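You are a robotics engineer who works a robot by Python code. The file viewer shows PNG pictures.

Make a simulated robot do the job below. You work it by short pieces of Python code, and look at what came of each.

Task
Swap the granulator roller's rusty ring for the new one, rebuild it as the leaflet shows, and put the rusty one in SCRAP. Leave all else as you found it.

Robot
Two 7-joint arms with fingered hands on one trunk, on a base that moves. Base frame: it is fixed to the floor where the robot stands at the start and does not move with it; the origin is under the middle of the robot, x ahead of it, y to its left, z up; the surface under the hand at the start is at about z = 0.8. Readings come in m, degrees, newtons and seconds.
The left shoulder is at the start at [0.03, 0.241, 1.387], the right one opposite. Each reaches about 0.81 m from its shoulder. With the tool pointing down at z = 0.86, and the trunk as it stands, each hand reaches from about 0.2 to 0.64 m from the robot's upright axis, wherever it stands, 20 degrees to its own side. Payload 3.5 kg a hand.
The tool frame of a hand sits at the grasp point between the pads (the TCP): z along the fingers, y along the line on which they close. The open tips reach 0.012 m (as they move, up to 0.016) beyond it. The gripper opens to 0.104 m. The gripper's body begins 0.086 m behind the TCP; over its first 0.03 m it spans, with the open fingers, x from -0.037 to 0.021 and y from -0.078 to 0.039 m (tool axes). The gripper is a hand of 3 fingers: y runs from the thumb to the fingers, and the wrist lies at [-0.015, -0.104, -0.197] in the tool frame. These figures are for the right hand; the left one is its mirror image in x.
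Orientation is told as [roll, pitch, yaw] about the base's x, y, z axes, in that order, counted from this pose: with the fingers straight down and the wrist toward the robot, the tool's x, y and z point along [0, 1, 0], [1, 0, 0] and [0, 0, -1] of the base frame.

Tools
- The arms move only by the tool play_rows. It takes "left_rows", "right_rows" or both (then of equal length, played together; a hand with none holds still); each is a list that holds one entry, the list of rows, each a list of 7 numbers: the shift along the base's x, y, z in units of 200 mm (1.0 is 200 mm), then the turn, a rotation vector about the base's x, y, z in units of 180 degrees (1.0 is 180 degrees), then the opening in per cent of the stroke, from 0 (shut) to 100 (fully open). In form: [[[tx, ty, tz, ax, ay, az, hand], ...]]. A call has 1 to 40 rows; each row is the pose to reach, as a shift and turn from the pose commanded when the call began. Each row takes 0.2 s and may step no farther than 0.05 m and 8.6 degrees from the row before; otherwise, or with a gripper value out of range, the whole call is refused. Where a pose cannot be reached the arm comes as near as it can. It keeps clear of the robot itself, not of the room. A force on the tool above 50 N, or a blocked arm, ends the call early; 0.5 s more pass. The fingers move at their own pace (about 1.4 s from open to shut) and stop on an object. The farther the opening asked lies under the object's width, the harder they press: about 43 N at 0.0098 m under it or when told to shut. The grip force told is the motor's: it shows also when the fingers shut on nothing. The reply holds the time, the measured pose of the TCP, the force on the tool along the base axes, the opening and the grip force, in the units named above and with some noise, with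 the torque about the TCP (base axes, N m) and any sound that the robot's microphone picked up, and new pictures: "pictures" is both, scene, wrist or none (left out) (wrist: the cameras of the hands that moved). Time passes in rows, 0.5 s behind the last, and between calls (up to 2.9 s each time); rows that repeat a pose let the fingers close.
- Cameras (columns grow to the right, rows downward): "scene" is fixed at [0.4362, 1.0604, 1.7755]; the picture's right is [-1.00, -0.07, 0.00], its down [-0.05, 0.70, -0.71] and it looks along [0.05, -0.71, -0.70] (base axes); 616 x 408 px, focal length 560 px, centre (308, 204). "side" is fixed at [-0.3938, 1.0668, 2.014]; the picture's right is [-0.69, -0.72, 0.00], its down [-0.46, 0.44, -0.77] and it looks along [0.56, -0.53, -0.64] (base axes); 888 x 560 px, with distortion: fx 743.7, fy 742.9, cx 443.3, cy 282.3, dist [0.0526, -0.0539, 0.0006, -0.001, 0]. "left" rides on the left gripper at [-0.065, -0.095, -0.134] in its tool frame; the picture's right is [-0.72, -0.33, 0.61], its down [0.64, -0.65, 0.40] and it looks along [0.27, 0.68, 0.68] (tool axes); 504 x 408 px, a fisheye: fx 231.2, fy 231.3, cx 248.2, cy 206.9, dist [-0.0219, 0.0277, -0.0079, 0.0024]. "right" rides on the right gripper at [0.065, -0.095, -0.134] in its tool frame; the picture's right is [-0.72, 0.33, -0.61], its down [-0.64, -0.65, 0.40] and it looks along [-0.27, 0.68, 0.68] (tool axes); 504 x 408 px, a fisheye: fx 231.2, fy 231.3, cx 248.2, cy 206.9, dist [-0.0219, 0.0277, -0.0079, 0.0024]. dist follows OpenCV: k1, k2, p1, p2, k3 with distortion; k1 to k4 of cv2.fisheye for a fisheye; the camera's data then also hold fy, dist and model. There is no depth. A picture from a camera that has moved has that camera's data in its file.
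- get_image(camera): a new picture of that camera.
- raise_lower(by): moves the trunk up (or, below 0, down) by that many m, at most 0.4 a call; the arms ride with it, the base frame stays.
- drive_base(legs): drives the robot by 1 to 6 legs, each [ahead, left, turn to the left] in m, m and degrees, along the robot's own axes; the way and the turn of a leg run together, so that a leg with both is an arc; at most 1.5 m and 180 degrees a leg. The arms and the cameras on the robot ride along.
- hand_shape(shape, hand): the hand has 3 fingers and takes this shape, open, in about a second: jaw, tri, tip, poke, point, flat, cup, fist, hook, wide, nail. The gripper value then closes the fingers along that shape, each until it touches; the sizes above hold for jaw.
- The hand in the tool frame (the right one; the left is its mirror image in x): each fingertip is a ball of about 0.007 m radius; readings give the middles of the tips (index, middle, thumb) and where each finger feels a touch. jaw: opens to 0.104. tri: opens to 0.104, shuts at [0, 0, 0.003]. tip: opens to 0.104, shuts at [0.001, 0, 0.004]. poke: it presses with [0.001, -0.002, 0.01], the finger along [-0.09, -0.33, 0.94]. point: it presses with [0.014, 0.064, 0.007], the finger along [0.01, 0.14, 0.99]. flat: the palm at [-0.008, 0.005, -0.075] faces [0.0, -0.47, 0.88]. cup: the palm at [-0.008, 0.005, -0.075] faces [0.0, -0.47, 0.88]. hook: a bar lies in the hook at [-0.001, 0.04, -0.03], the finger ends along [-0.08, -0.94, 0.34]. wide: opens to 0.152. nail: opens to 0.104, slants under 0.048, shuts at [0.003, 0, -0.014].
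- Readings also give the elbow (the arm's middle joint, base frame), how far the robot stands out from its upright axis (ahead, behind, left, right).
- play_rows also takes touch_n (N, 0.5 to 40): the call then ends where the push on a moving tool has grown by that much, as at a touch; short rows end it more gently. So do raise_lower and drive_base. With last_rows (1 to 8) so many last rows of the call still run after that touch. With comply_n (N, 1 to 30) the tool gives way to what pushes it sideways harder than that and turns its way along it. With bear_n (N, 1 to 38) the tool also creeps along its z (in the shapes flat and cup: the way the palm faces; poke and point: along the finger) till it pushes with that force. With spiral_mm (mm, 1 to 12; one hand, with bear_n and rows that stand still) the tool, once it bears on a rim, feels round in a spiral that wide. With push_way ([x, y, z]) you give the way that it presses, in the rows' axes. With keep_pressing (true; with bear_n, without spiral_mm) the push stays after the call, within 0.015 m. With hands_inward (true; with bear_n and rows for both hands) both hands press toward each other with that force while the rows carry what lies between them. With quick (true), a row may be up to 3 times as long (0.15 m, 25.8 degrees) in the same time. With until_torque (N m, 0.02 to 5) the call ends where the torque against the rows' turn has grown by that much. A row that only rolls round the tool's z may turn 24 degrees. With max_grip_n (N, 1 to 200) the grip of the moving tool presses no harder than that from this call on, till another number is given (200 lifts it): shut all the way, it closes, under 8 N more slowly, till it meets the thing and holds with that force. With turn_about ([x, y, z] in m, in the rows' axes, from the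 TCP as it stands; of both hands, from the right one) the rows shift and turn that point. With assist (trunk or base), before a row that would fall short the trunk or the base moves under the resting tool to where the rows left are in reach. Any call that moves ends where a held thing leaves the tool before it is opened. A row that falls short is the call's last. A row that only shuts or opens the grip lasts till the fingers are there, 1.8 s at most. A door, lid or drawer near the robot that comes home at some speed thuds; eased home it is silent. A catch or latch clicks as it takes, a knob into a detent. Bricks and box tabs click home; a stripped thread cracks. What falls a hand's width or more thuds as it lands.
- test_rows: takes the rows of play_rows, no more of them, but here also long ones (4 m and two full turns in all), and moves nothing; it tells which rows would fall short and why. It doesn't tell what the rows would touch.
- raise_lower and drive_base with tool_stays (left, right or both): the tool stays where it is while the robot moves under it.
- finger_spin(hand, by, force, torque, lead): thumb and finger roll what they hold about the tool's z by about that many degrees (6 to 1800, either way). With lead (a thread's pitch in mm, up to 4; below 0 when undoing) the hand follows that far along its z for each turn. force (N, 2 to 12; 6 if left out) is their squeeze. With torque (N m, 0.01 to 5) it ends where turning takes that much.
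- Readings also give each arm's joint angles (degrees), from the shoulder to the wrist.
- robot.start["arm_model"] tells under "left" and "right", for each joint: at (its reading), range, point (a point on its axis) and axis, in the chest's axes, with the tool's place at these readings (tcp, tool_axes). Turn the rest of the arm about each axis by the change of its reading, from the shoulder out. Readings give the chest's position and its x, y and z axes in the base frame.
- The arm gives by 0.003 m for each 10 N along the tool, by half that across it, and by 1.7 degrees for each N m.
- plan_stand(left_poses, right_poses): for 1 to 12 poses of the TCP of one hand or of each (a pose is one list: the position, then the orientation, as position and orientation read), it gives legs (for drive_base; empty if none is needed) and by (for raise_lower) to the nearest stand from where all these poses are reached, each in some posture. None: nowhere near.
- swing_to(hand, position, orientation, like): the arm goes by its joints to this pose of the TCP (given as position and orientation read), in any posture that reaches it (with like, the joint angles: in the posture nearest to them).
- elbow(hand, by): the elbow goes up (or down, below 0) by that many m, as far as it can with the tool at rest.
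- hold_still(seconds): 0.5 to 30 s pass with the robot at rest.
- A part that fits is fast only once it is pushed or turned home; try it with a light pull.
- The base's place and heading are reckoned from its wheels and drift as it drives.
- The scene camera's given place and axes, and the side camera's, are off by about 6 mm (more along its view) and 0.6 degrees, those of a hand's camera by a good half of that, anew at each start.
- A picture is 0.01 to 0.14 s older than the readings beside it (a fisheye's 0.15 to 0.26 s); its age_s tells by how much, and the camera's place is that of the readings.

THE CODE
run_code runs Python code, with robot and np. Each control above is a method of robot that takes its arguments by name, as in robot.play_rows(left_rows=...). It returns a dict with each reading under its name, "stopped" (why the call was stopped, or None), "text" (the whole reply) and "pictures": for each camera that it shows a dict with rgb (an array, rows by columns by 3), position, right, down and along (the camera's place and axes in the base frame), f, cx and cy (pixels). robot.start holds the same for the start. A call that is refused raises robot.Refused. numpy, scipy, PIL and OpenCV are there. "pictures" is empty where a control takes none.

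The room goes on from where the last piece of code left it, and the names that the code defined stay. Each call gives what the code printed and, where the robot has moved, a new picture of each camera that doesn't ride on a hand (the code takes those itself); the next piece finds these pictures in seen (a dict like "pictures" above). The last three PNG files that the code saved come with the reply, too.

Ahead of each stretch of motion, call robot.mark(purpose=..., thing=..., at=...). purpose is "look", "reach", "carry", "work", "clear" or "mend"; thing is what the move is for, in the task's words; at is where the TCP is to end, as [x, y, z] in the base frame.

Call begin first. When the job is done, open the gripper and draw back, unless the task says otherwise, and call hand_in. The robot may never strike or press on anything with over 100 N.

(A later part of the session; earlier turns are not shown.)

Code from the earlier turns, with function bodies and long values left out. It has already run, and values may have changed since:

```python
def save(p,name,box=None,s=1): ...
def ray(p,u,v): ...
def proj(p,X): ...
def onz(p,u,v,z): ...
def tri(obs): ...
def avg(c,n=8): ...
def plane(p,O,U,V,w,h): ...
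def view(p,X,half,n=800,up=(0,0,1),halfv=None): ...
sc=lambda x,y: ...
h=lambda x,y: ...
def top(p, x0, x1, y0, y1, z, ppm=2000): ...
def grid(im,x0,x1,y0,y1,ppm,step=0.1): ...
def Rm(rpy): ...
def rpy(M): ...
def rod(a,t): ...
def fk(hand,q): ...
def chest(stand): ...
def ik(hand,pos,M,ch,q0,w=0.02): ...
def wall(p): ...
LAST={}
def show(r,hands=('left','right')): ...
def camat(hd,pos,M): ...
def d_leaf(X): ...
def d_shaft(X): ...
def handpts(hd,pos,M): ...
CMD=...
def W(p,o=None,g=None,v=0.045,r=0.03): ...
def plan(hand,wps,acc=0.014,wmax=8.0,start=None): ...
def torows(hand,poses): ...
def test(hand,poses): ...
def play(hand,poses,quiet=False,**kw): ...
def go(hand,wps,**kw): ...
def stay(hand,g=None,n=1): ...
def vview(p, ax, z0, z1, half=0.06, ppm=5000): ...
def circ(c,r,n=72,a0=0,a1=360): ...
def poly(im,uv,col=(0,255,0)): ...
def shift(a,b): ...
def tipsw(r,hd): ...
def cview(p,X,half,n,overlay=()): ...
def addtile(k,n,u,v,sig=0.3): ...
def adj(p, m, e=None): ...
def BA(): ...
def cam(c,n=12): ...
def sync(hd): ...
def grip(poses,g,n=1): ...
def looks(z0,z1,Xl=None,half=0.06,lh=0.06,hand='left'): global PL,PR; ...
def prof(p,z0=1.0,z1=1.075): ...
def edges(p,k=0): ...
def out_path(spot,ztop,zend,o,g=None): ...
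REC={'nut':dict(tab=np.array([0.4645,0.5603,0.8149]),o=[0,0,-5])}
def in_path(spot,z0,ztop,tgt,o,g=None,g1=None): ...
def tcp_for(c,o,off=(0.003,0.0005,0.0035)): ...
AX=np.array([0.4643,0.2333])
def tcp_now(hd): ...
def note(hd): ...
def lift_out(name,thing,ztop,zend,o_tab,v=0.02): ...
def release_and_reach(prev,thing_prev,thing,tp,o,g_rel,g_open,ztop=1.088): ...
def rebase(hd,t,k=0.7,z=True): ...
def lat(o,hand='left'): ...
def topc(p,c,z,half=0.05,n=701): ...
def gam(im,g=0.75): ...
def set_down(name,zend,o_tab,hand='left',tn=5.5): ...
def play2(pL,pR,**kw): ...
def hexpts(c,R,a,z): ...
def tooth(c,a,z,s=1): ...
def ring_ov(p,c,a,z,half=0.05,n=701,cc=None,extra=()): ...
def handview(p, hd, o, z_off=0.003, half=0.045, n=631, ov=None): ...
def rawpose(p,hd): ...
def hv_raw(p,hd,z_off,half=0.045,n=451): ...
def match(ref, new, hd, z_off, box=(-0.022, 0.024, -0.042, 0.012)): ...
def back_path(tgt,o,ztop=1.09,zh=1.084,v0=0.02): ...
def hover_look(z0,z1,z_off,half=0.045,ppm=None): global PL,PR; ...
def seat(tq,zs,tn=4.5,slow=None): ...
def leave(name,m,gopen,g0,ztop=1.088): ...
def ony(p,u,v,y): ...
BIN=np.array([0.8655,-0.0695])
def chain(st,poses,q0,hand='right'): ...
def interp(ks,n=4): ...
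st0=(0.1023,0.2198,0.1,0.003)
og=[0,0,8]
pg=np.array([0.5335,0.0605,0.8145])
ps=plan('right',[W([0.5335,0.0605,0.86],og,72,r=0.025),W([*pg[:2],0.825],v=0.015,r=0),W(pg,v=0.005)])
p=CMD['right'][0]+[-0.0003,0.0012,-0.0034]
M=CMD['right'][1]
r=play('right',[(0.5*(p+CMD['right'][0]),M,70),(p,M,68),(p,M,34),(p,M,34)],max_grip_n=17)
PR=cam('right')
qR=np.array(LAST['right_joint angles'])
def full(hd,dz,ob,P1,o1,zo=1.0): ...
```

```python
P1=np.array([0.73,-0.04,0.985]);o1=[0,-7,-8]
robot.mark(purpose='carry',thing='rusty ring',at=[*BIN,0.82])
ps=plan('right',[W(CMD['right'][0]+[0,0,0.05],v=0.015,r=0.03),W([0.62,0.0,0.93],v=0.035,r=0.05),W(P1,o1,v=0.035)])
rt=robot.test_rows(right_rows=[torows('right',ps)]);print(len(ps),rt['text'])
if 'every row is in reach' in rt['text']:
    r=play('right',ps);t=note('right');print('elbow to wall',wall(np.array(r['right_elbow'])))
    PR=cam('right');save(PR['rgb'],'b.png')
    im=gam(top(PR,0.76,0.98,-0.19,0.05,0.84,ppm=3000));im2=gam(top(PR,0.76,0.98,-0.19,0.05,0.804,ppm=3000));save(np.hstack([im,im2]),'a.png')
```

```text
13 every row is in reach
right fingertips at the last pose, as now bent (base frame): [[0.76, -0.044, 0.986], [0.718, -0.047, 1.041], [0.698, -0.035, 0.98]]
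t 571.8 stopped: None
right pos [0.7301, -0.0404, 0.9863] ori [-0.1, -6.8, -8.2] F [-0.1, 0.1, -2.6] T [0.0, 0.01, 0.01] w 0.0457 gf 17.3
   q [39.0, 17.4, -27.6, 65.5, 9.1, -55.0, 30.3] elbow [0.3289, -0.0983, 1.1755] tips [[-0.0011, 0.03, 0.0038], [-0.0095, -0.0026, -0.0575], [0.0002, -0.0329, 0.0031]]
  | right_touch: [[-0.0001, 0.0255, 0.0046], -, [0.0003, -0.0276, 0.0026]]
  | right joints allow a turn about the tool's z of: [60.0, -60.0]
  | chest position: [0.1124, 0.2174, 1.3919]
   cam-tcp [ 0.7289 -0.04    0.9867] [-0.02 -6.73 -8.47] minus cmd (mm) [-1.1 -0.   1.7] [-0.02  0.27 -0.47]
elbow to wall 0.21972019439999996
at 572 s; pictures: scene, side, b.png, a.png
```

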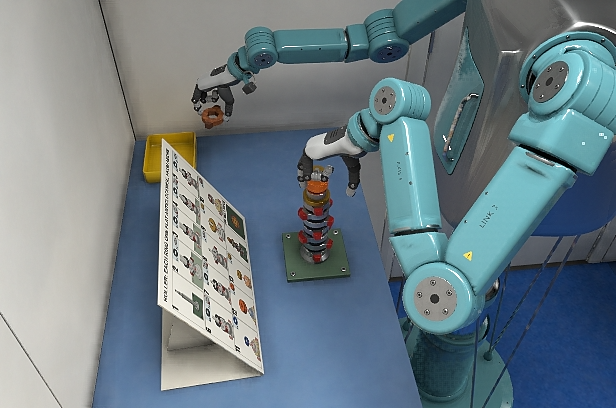

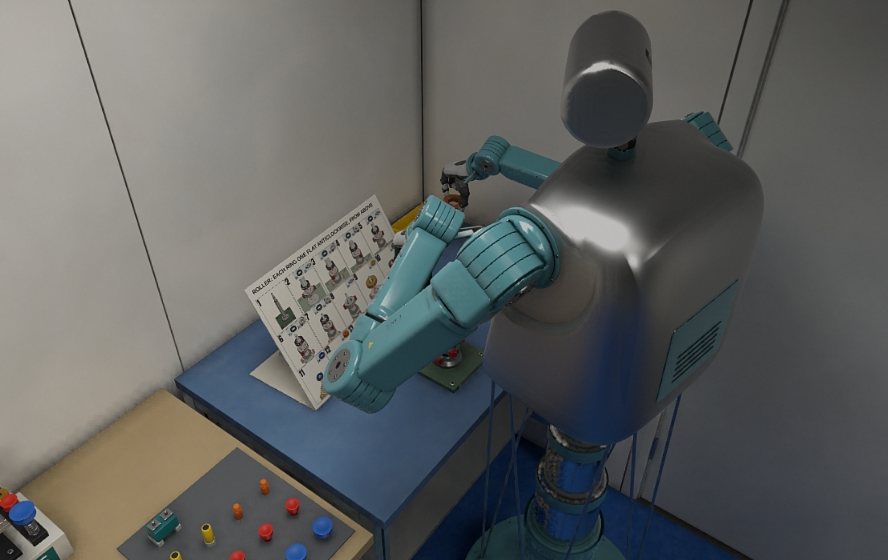

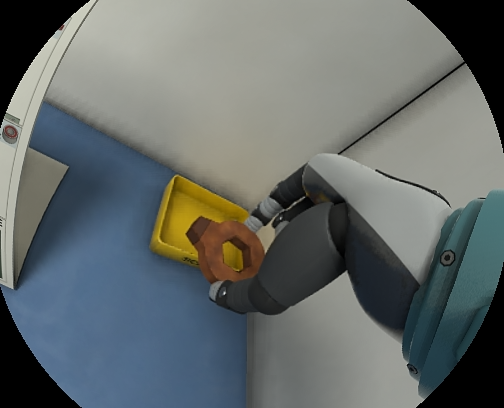

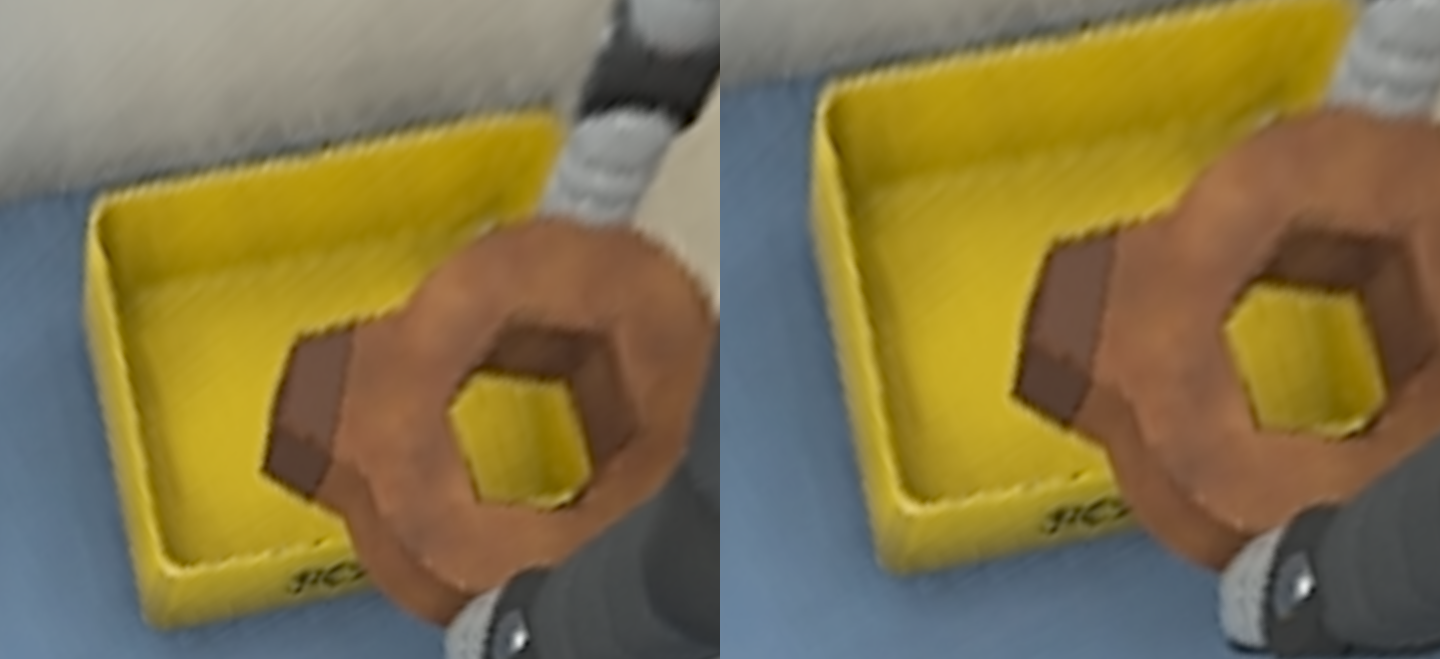

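```python
BIN=np.array([0.8655,-0.071])
robot.mark(purpose='carry',thing='rusty ring',at=[*BIN,0.82])
r=robot.drive_base(legs=[[0,0,25]],tool_stays='right')
print(r['text']);LAST.clear();LAST.update(r);t=note('right');print('elbow to wall',wall(np.array(r['right_elbow'])))
PR=cam('right')
im=gam(top(PR,0.76,0.98,-0.19,0.05,0.84,ppm=3000));save(im,'a.png')
```

```text
time: 575.9
left_position: [0.3544, 0.479, 1.1202]
left_orientation: [0.4, 0.0, 15.7]
left_wrist_force: [-0.8, -0.2, -0.2]
left_wrist_torque: [0.02, 0.02, -0.01]
left_gripper_width: 0.0678
left_finger_force: 0.1
left_shape: tip
left_fingertips: [[0.0, 0.0408, 0.0031], [0.009, -0.0043, -0.0468], [-0.0005, -0.0422, 0.0026]]
left_joint angles: [29.4, 32.0, -45.8, 143.9, 19.0, -108.3, 51.8]
left_elbow: [0.0917, 0.637, 1.1648]
right_position: [0.7329, -0.036, 0.9861]
right_orientation: [0.1, -6.9, -7.5]
right_wrist_force: [0.0, 0.9, -3.7]
right_wrist_torque: [-0.02, 0.01, 0.02]
right_gripper_width: 0.0456
right_finger_force: 16.7
right_shape: tip
right_fingertips: [[-0.0011, 0.03, 0.0038], [-0.0095, -0.001, -0.0593], [-0.0007, -0.0329, 0.0032]]
right_touch: [[0.0005, 0.0254, 0.0043], -, [0.0003, -0.0278, 0.0022]]
right_joint angles: [3.5, 44.9, -3.8, 95.1, 14.5, -59.9, 46.9]
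right_elbow: [0.3582, -0.1628, 1.1782]
trunk travel left (down, up): [-0.484, 0.27]
robot x, y, heading: [0.1018, 0.2212, 25.3]
stands out: [0.507, 0.24, 0.456, 0.535]
chest position: [0.1114, 0.2215, 1.3893]
chest axes: [[0.9028, 0.4291, -0.0275], [-0.4293, 0.9032, 0.0002], [0.0249, 0.0116, 0.9996]]
   cam-tcp [ 0.7318 -0.0344  0.9868] [ 0.03 -6.9  -7.62] minus cmd (mm) [1.8 5.6 1.8] [0.03 0.1  0.38]
elbow to wall 0.15098219919999997
at 576 s; pictures: scene, side, a.png
```

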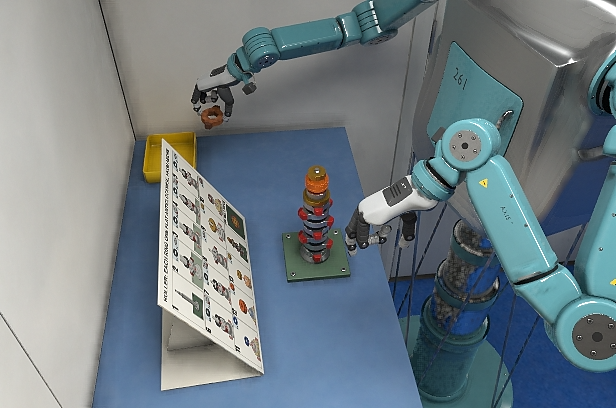

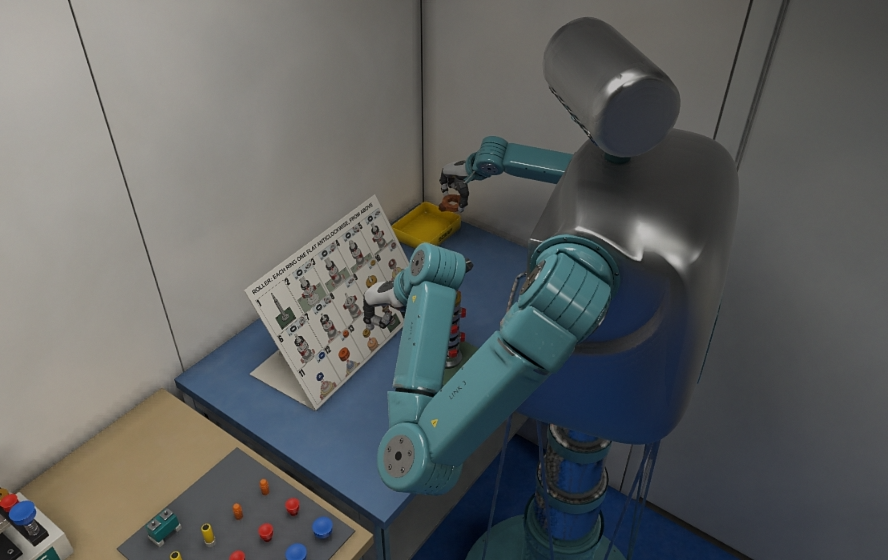

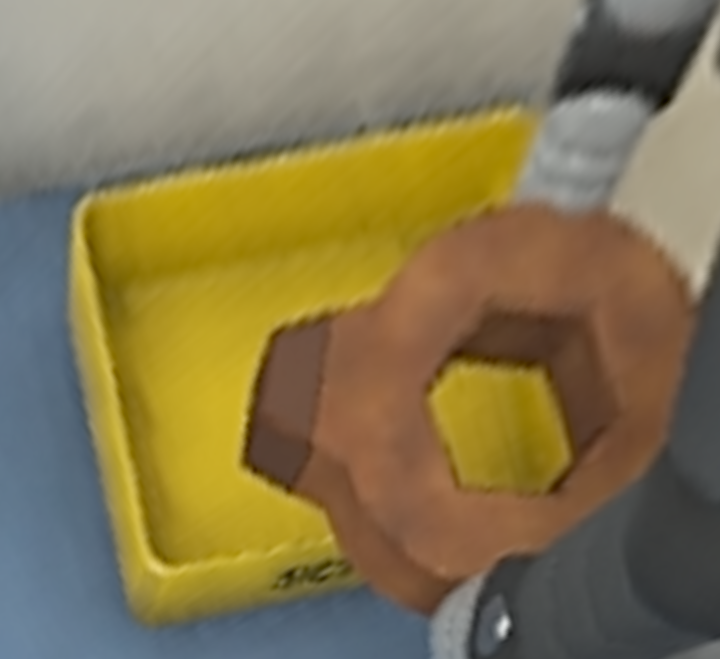

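```python
BIN=np.array([0.867,-0.0665]);ob=[0,-9,-25]
CMD['right']=[np.array([0.7323,-0.0352,0.9855]),Rm([0.05,-6.9,-7.55]),34]
CMD['left']=[np.array(LAST['left_position']),Rm(LAST['left_orientation']),70]
robot.mark(purpose='carry',thing='rusty ring',at=[*BIN,0.82])
ps=plan('right',[W([BIN[0]+0.002,BIN[1]-0.001,1.005],ob,v=0.03)])
rt=robot.test_rows(right_rows=[torows('right',ps)]);print(len(ps),rt['text'])
if 'every row is in reach' in rt['text']:
    r=play('right',ps);print('elbow to wall',wall(np.array(r['right_elbow'])))
    if not r['stopped'] and r['right_gripper_width']>0.04 and wall(np.array(r['right_elbow']))>0.11:
        r=robot.raise_lower(by=-0.135);print(r['text']);LAST.clear();LAST.update(r)
        CMD['right'][0]=CMD['right'][0]+[0,0,-0.135];t=note('right')
    PR=cam('right');save(PR['rgb'],'b.png')
    im=gam(top(PR,0.76,0.98,-0.19,0.05,0.84,ppm=3000));save(im,'a.png')
```

```text
7 every row is in reach
right fingertips at the last pose, as now bent (base frame): [[0.896, -0.081, 1.006], [0.855, -0.07, 1.063], [0.839, -0.054, 0.997]]
t 577.8 stopped: None
right pos [0.8683, -0.0666, 1.005] ori [0.0, -9.1, -24.8] F [-0.1, 0.5, -2.0] T [0.02, 0.03, -0.03] w 0.0456 gf 17.4
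   q [39.9, 34.9, -10.9, 50.1, 2.4, -53.9, 46.6] elbow [0.465, -0.0618, 1.2114] tips [[-0.0011, 0.03, 0.0038], [-0.0095, -0.001, -0.0593], [-0.0007, -0.0329, 0.0032]]
  | right_touch: [[-0.0003, 0.0264, 0.0041], -, [0.0013, -0.0276, 0.0028]]
  | right joints allow a turn about the tool's z of: [30.0, -50.0]
  | chest position: [0.1114, 0.2215, 1.3893]
elbow to wall 0.230988744
time: 580.1
left_position: [0.3593, 0.4806, 0.9659]
left_orientation: [-0.4, 3.2, 15.8]
left_wrist_force: [-0.4, -0.2, -0.4]
left_wrist_torque: [-0.05, 0.0, 0.02]
left_gripper_width: 0.0678
left_finger_force: 0.1
left_shape: tip
left_fingertips: [[0.0, 0.0408, 0.0031], [0.009, -0.0043, -0.0468], [-0.0005, -0.0422, 0.0026]]
left_joint angles: [21.8, 24.1, -37.7, 143.9, 12.6, -111.4, 40.6]
left_elbow: [0.0915, 0.6004, 0.9892]
right_position: [0.8698, -0.0671, 0.8709]
right_orientation: [0.0, -9.1, -24.8]
right_wrist_force: [-0.1, -0.8, -3.0]
right_wrist_torque: [0.0, -0.01, -0.03]
right_gripper_width: 0.0456
right_finger_force: 17.1
right_shape: tip
right_fingertips: [[-0.0011, 0.03, 0.0038], [-0.0095, -0.001, -0.0593], [-0.0007, -0.0329, 0.0032]]
right_touch: [[-0.0004, 0.0261, 0.0044], -, [-0.0004, -0.0284, 0.0026]]
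right_joint angles: [36.2, 30.4, 4.6, 60.2, -3.7, -57.9, 38.5]
right_elbow: [0.4603, -0.047, 1.0477]
trunk travel left (down, up): [-0.349, 0.405]
robot x, y, heading: [0.1018, 0.2212, 25.3]
stands out: [0.608, 0.24, 0.419, 0.626]
chest position: [0.1312, 0.2323, 1.2544]
chest axes: [[0.8994, 0.4276, -0.0914], [-0.4293, 0.9031, 0.0001], [0.0826, 0.0391, 0.9958]]
   cam-tcp [ 0.8694 -0.0682  0.8714] [  0.07  -8.99 -25.07] minus cmd (mm) [ 0.4 -0.7  1.4] [ 0.07  0.01 -0.07]
at 580 s; pictures: scene, side, b.png, a.png
```

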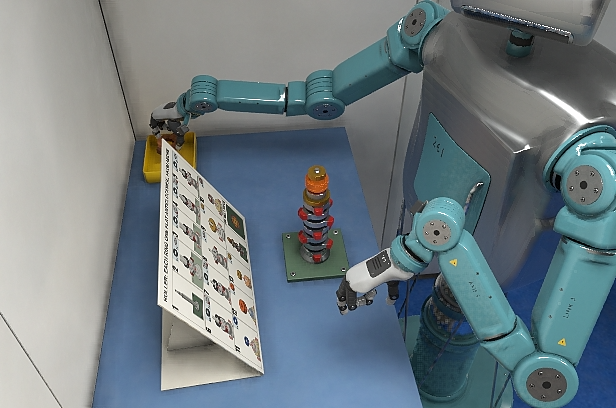

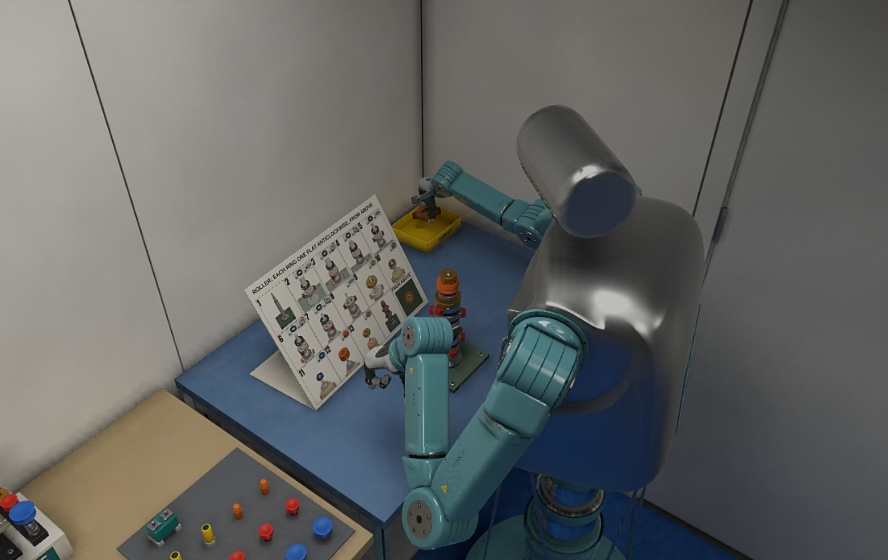

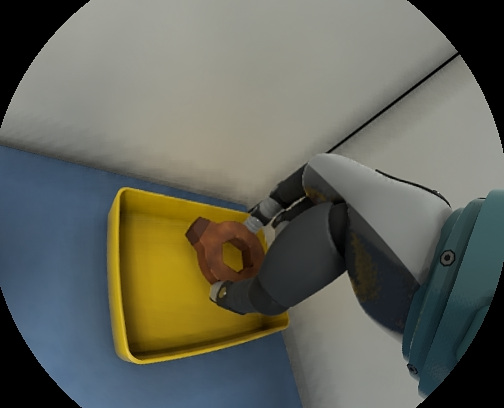

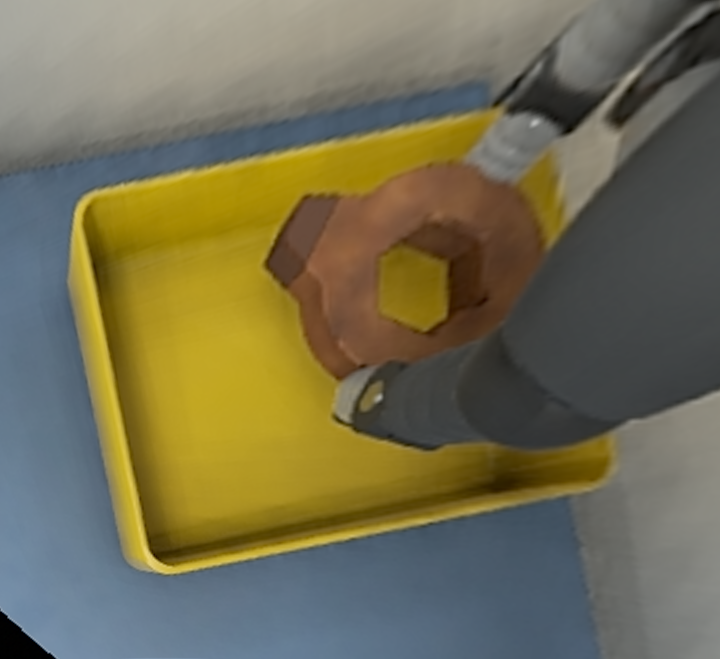

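```python
x,y=CMD['right'][0][:2]
ps=plan('right',[W([x,y,0.832],v=0.005,r=0),W([x,y,0.811],v=0.003)])
rt=robot.test_rows(right_rows=[torows('right',ps)]);print(len(ps),rt['text'])
if 'every row is in reach' in rt['text']:
    r=play('right',ps,touch_n=3.5);t=note('right');m=0.5*(t+np.array(r['right_position']));print(m)
    PR=cam('right');save(PR['rgb'],'b.png')
    im=gam(top(PR,0.76,0.98,-0.19,0.05,0.815,ppm=3000));save(im,'a.png')
```

```text
15 every row is in reach
right fingertips at the last pose, as now bent (base frame): [[0.896, -0.081, 0.812], [0.855, -0.07, 0.869], [0.839, -0.054, 0.803]]
t 583.3 stopped: stopped in row 14 (right hand): the force on the tool changed by as much as was asked; the commanded pose now lies on the row's line, as far along as the tool got
right pos [0.8688, -0.0675, 0.82] ori [0.0, -9.0, -24.8] F [-0.2, -0.2, -1.6] T [0.02, 0.02, -0.03] w 0.0455 gf 16.9
   q [37.6, 28.5, 3.7, 49.1, -6.8, -48.1, 41.3] elbow [0.462, -0.0354, 1.0446] tips [[-0.0011, 0.03, 0.0038], [-0.0095, -0.001, -0.0593], [-0.0007, -0.0329, 0.0032]]
  | right_touch: [[0.0001, 0.0255, 0.0042], -, [0.0007, -0.028, 0.0026]]
  | right joints allow a turn about the tool's z of: [30.0, -50.0]
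  | chest position: [0.1315, 0.2325, 1.2542]
  | stopped in row 14 (right hand): the force on the tool changed by as much as was asked; the commanded pose now lies on the row's line, as far along as the tool got
   cam-tcp [ 0.8687 -0.0669  0.822 ] [  0.06  -8.94 -25.08] minus cmd (mm) [-0.1  0.6  2. ] [ 0.06  0.06 -0.28]
[ 0.8687 -0.0672  0.821 ]
at 583 s; pictures: scene, side, b.png, a.png
```

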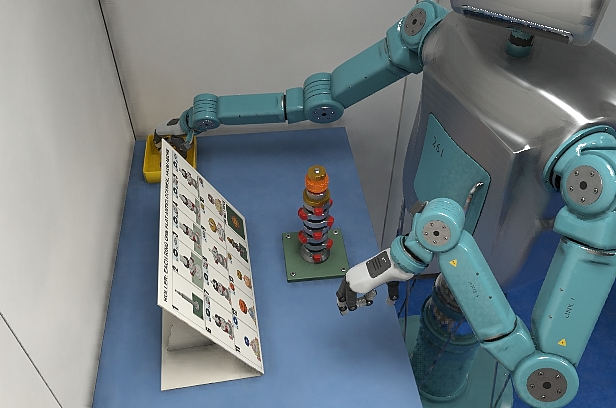

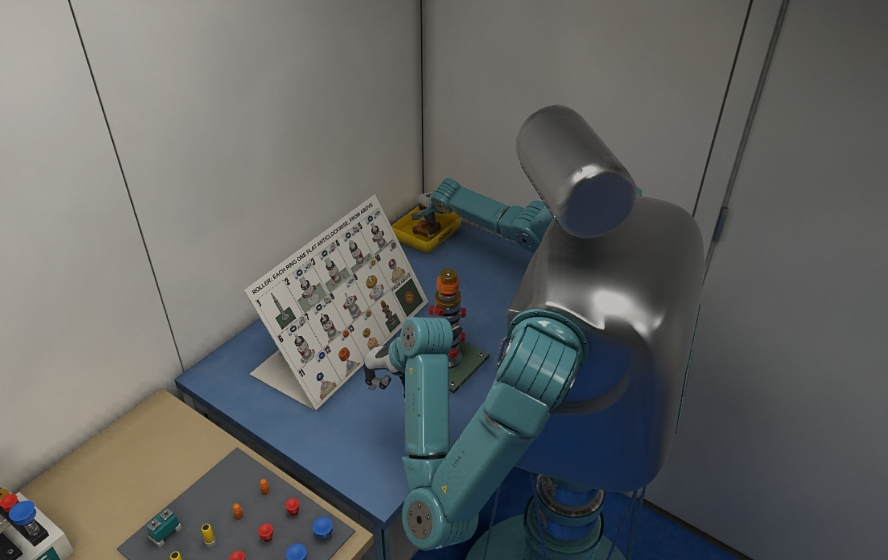

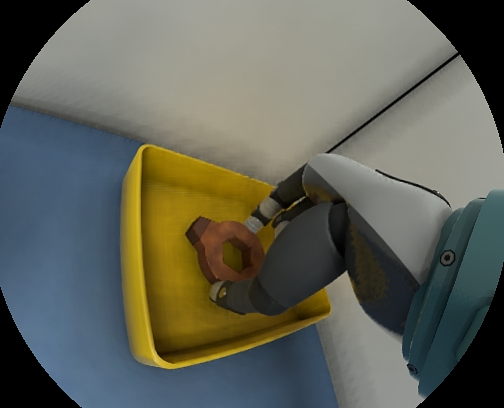

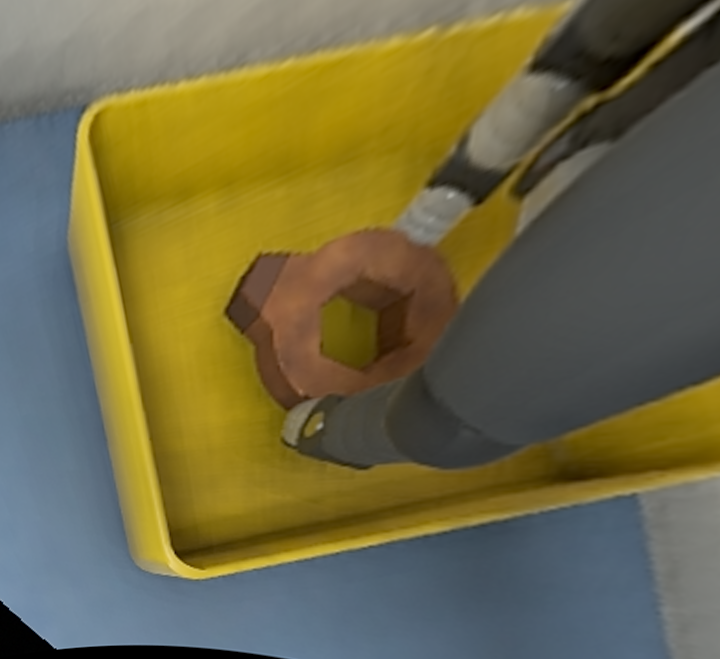

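```python
CMD['right']=[np.array([0.8688,-0.0673,0.8205]),Rm(ob),34]
PE=np.array([0.75,-0.025,0.99])
robot.mark(purpose='clear',thing='rusty ring',at=list(PE))
p0=CMD['right'][0]
ps=stay('right',62,2)
ps+=plan('right',[W(p0+[0,0,0.025],v=0.012,r=0),W(p0+[0,0,0.085],v=0.03,r=0.035),W(PE,[0,-6,-15],75)],start=[p0,CMD['right'][1],62])
rt=robot.test_rows(right_rows=[torows('right',ps)]);print(len(ps),rt['text'])
if 'every row is in reach' in rt['text']:
    r=play('right',ps);print('elbow to wall',wall(np.array(r['right_elbow'])))
    PR=cam('right');PL=cam('left');S=cam('scene');D=cam('side')
    im=gam(top(PR,0.76,0.98,-0.19,0.05,0.815,ppm=2500));save(im,'a.png')
    save(np.hstack([vview(p,AX,0.80,1.08,ppm=3000,half=0.07)[0] for p in (S,D,PL)]),'b.png')
```

```text
12 every row is in reach
right fingertips at the last pose, as now bent (base frame): [[0.779, -0.034, 0.99], [0.74, -0.031, 1.05], [0.718, -0.017, 0.985]]
t 587.1 stopped: None
right pos [0.7489, -0.0255, 0.9915] ori [-0.2, -6.1, -15.2] F [-1.0, -0.4, -0.9] T [0.01, 0.03, 0.01] w 0.0778 gf 0.0
   q [20.0, 33.4, 13.4, 109.9, 9.2, -93.0, 30.9] elbow [0.4073, -0.0925, 1.0194] tips [[0.0001, 0.0461, 0.0037], [-0.0085, -0.0028, -0.0471], [-0.0004, -0.0456, 0.0029]]
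  | right joints allow a turn about the tool's z of: [160.0, -170.0]
  | chest position: [0.1313, 0.2324, 1.2542]
elbow to wall 0.21123691679999998
at 587 s; pictures: scene, side, a.png, b.png
```

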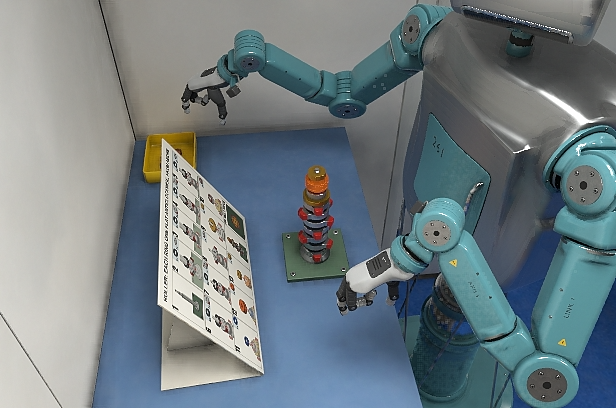

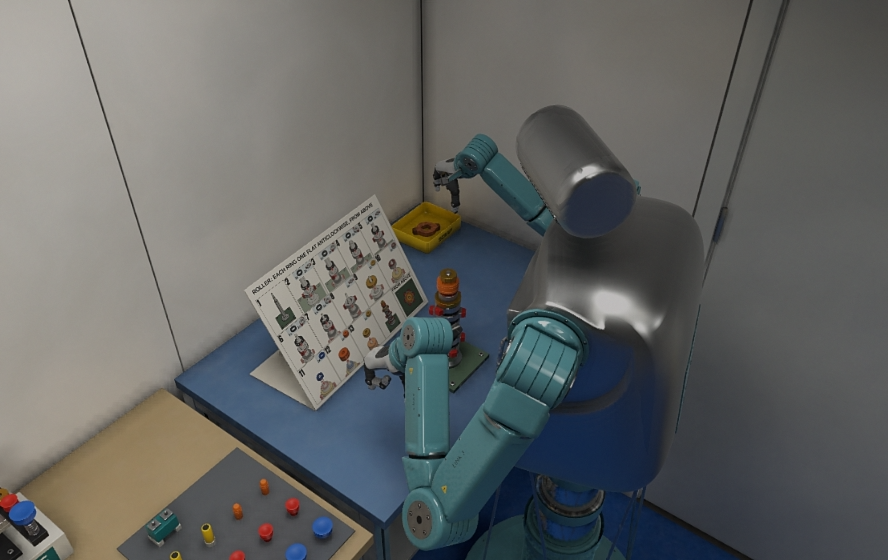

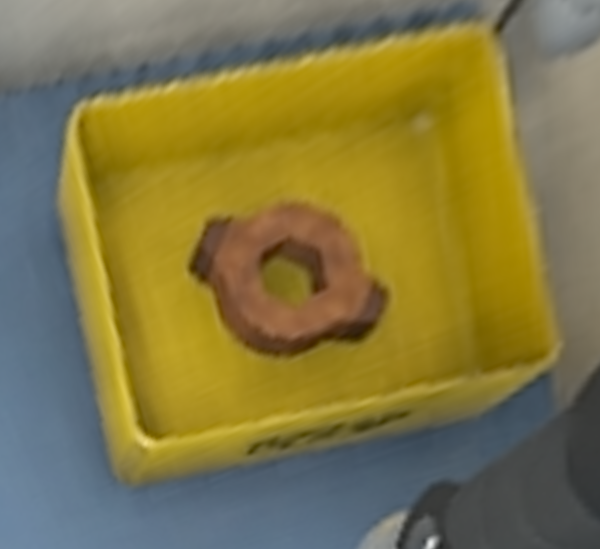

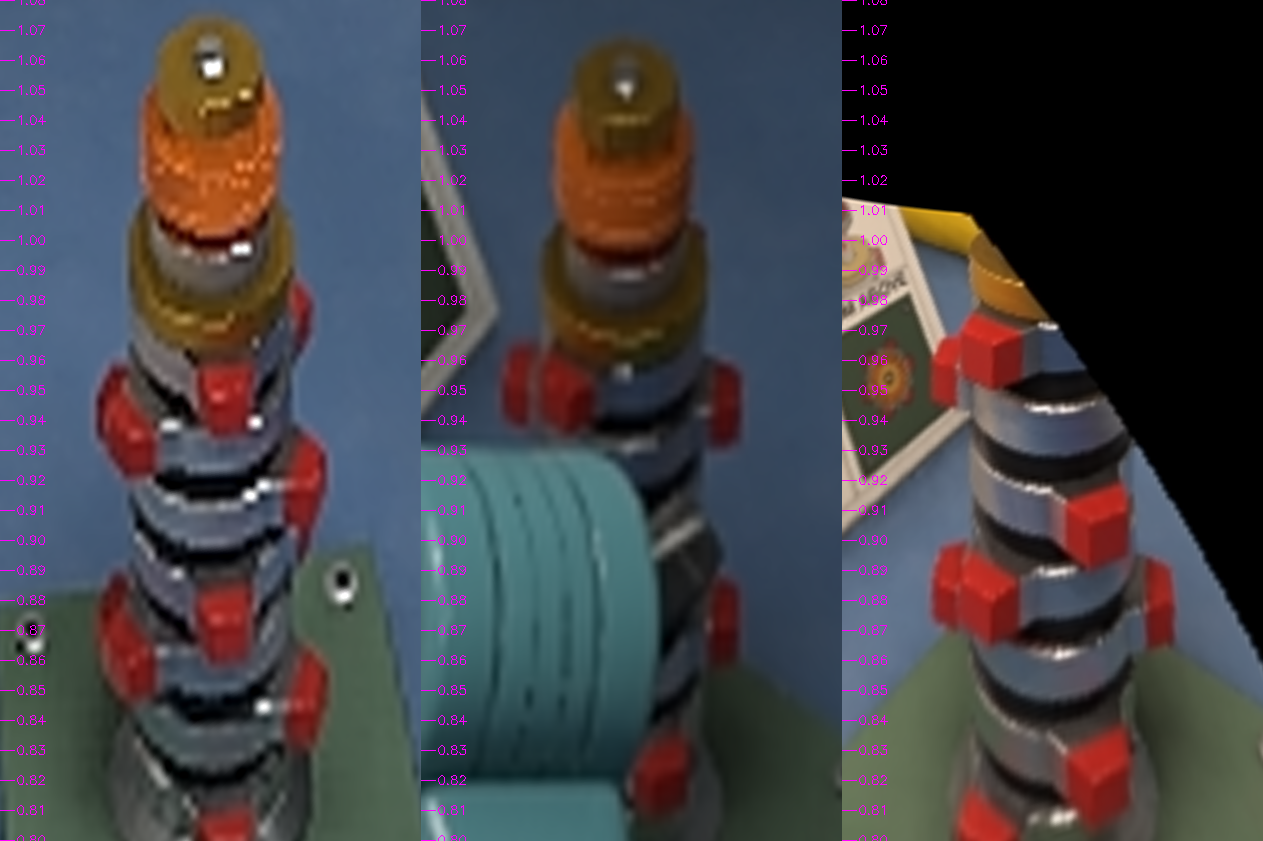

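```python
s0=robot.start['pictures']
u8=lambda a:np.clip(a,0,255).astype(np.uint8)
save(np.hstack([u8(s0['scene']['rgb']),u8(S['rgb'])]),'a.png')
save(np.hstack([u8(s0['side']['rgb']),u8(D['rgb'])]),'b.png')
print(LAST['left_position'],LAST['left_gripper_width'],LAST['right_position'],LAST['right_gripper_width'])
```

```text
[0.3606, 0.4816, 0.9654] 0.0678 [0.7489, -0.0255, 0.9915] 0.0778
at 587 s; pictures: a.png, b.png
```

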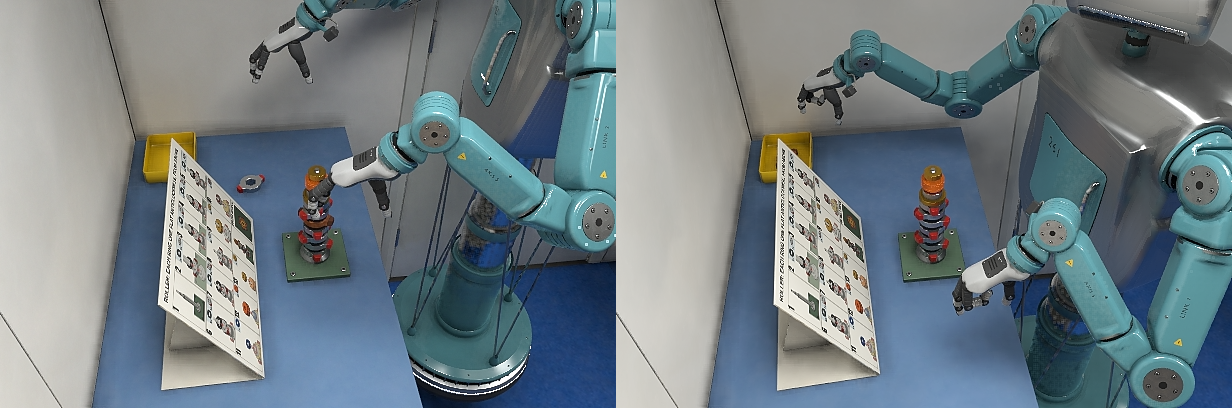

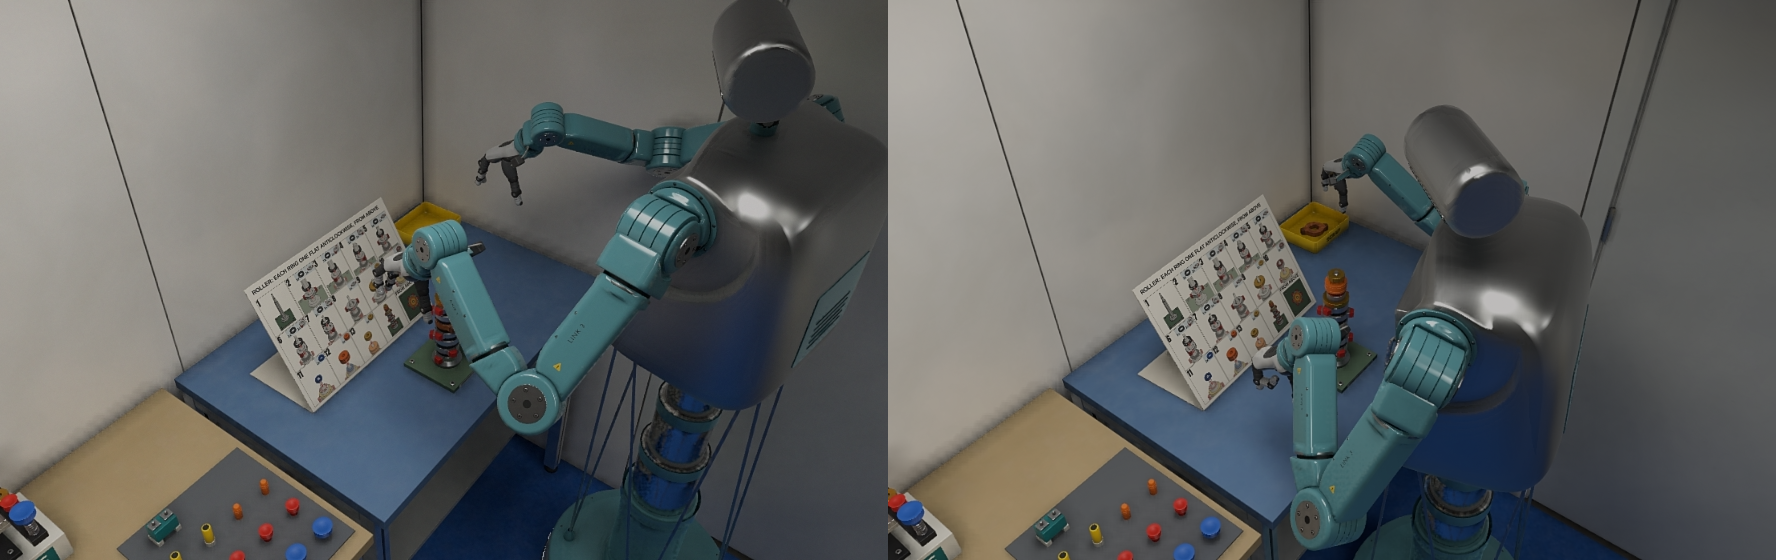

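Request:
hand_in()

```text
Handed in.
```

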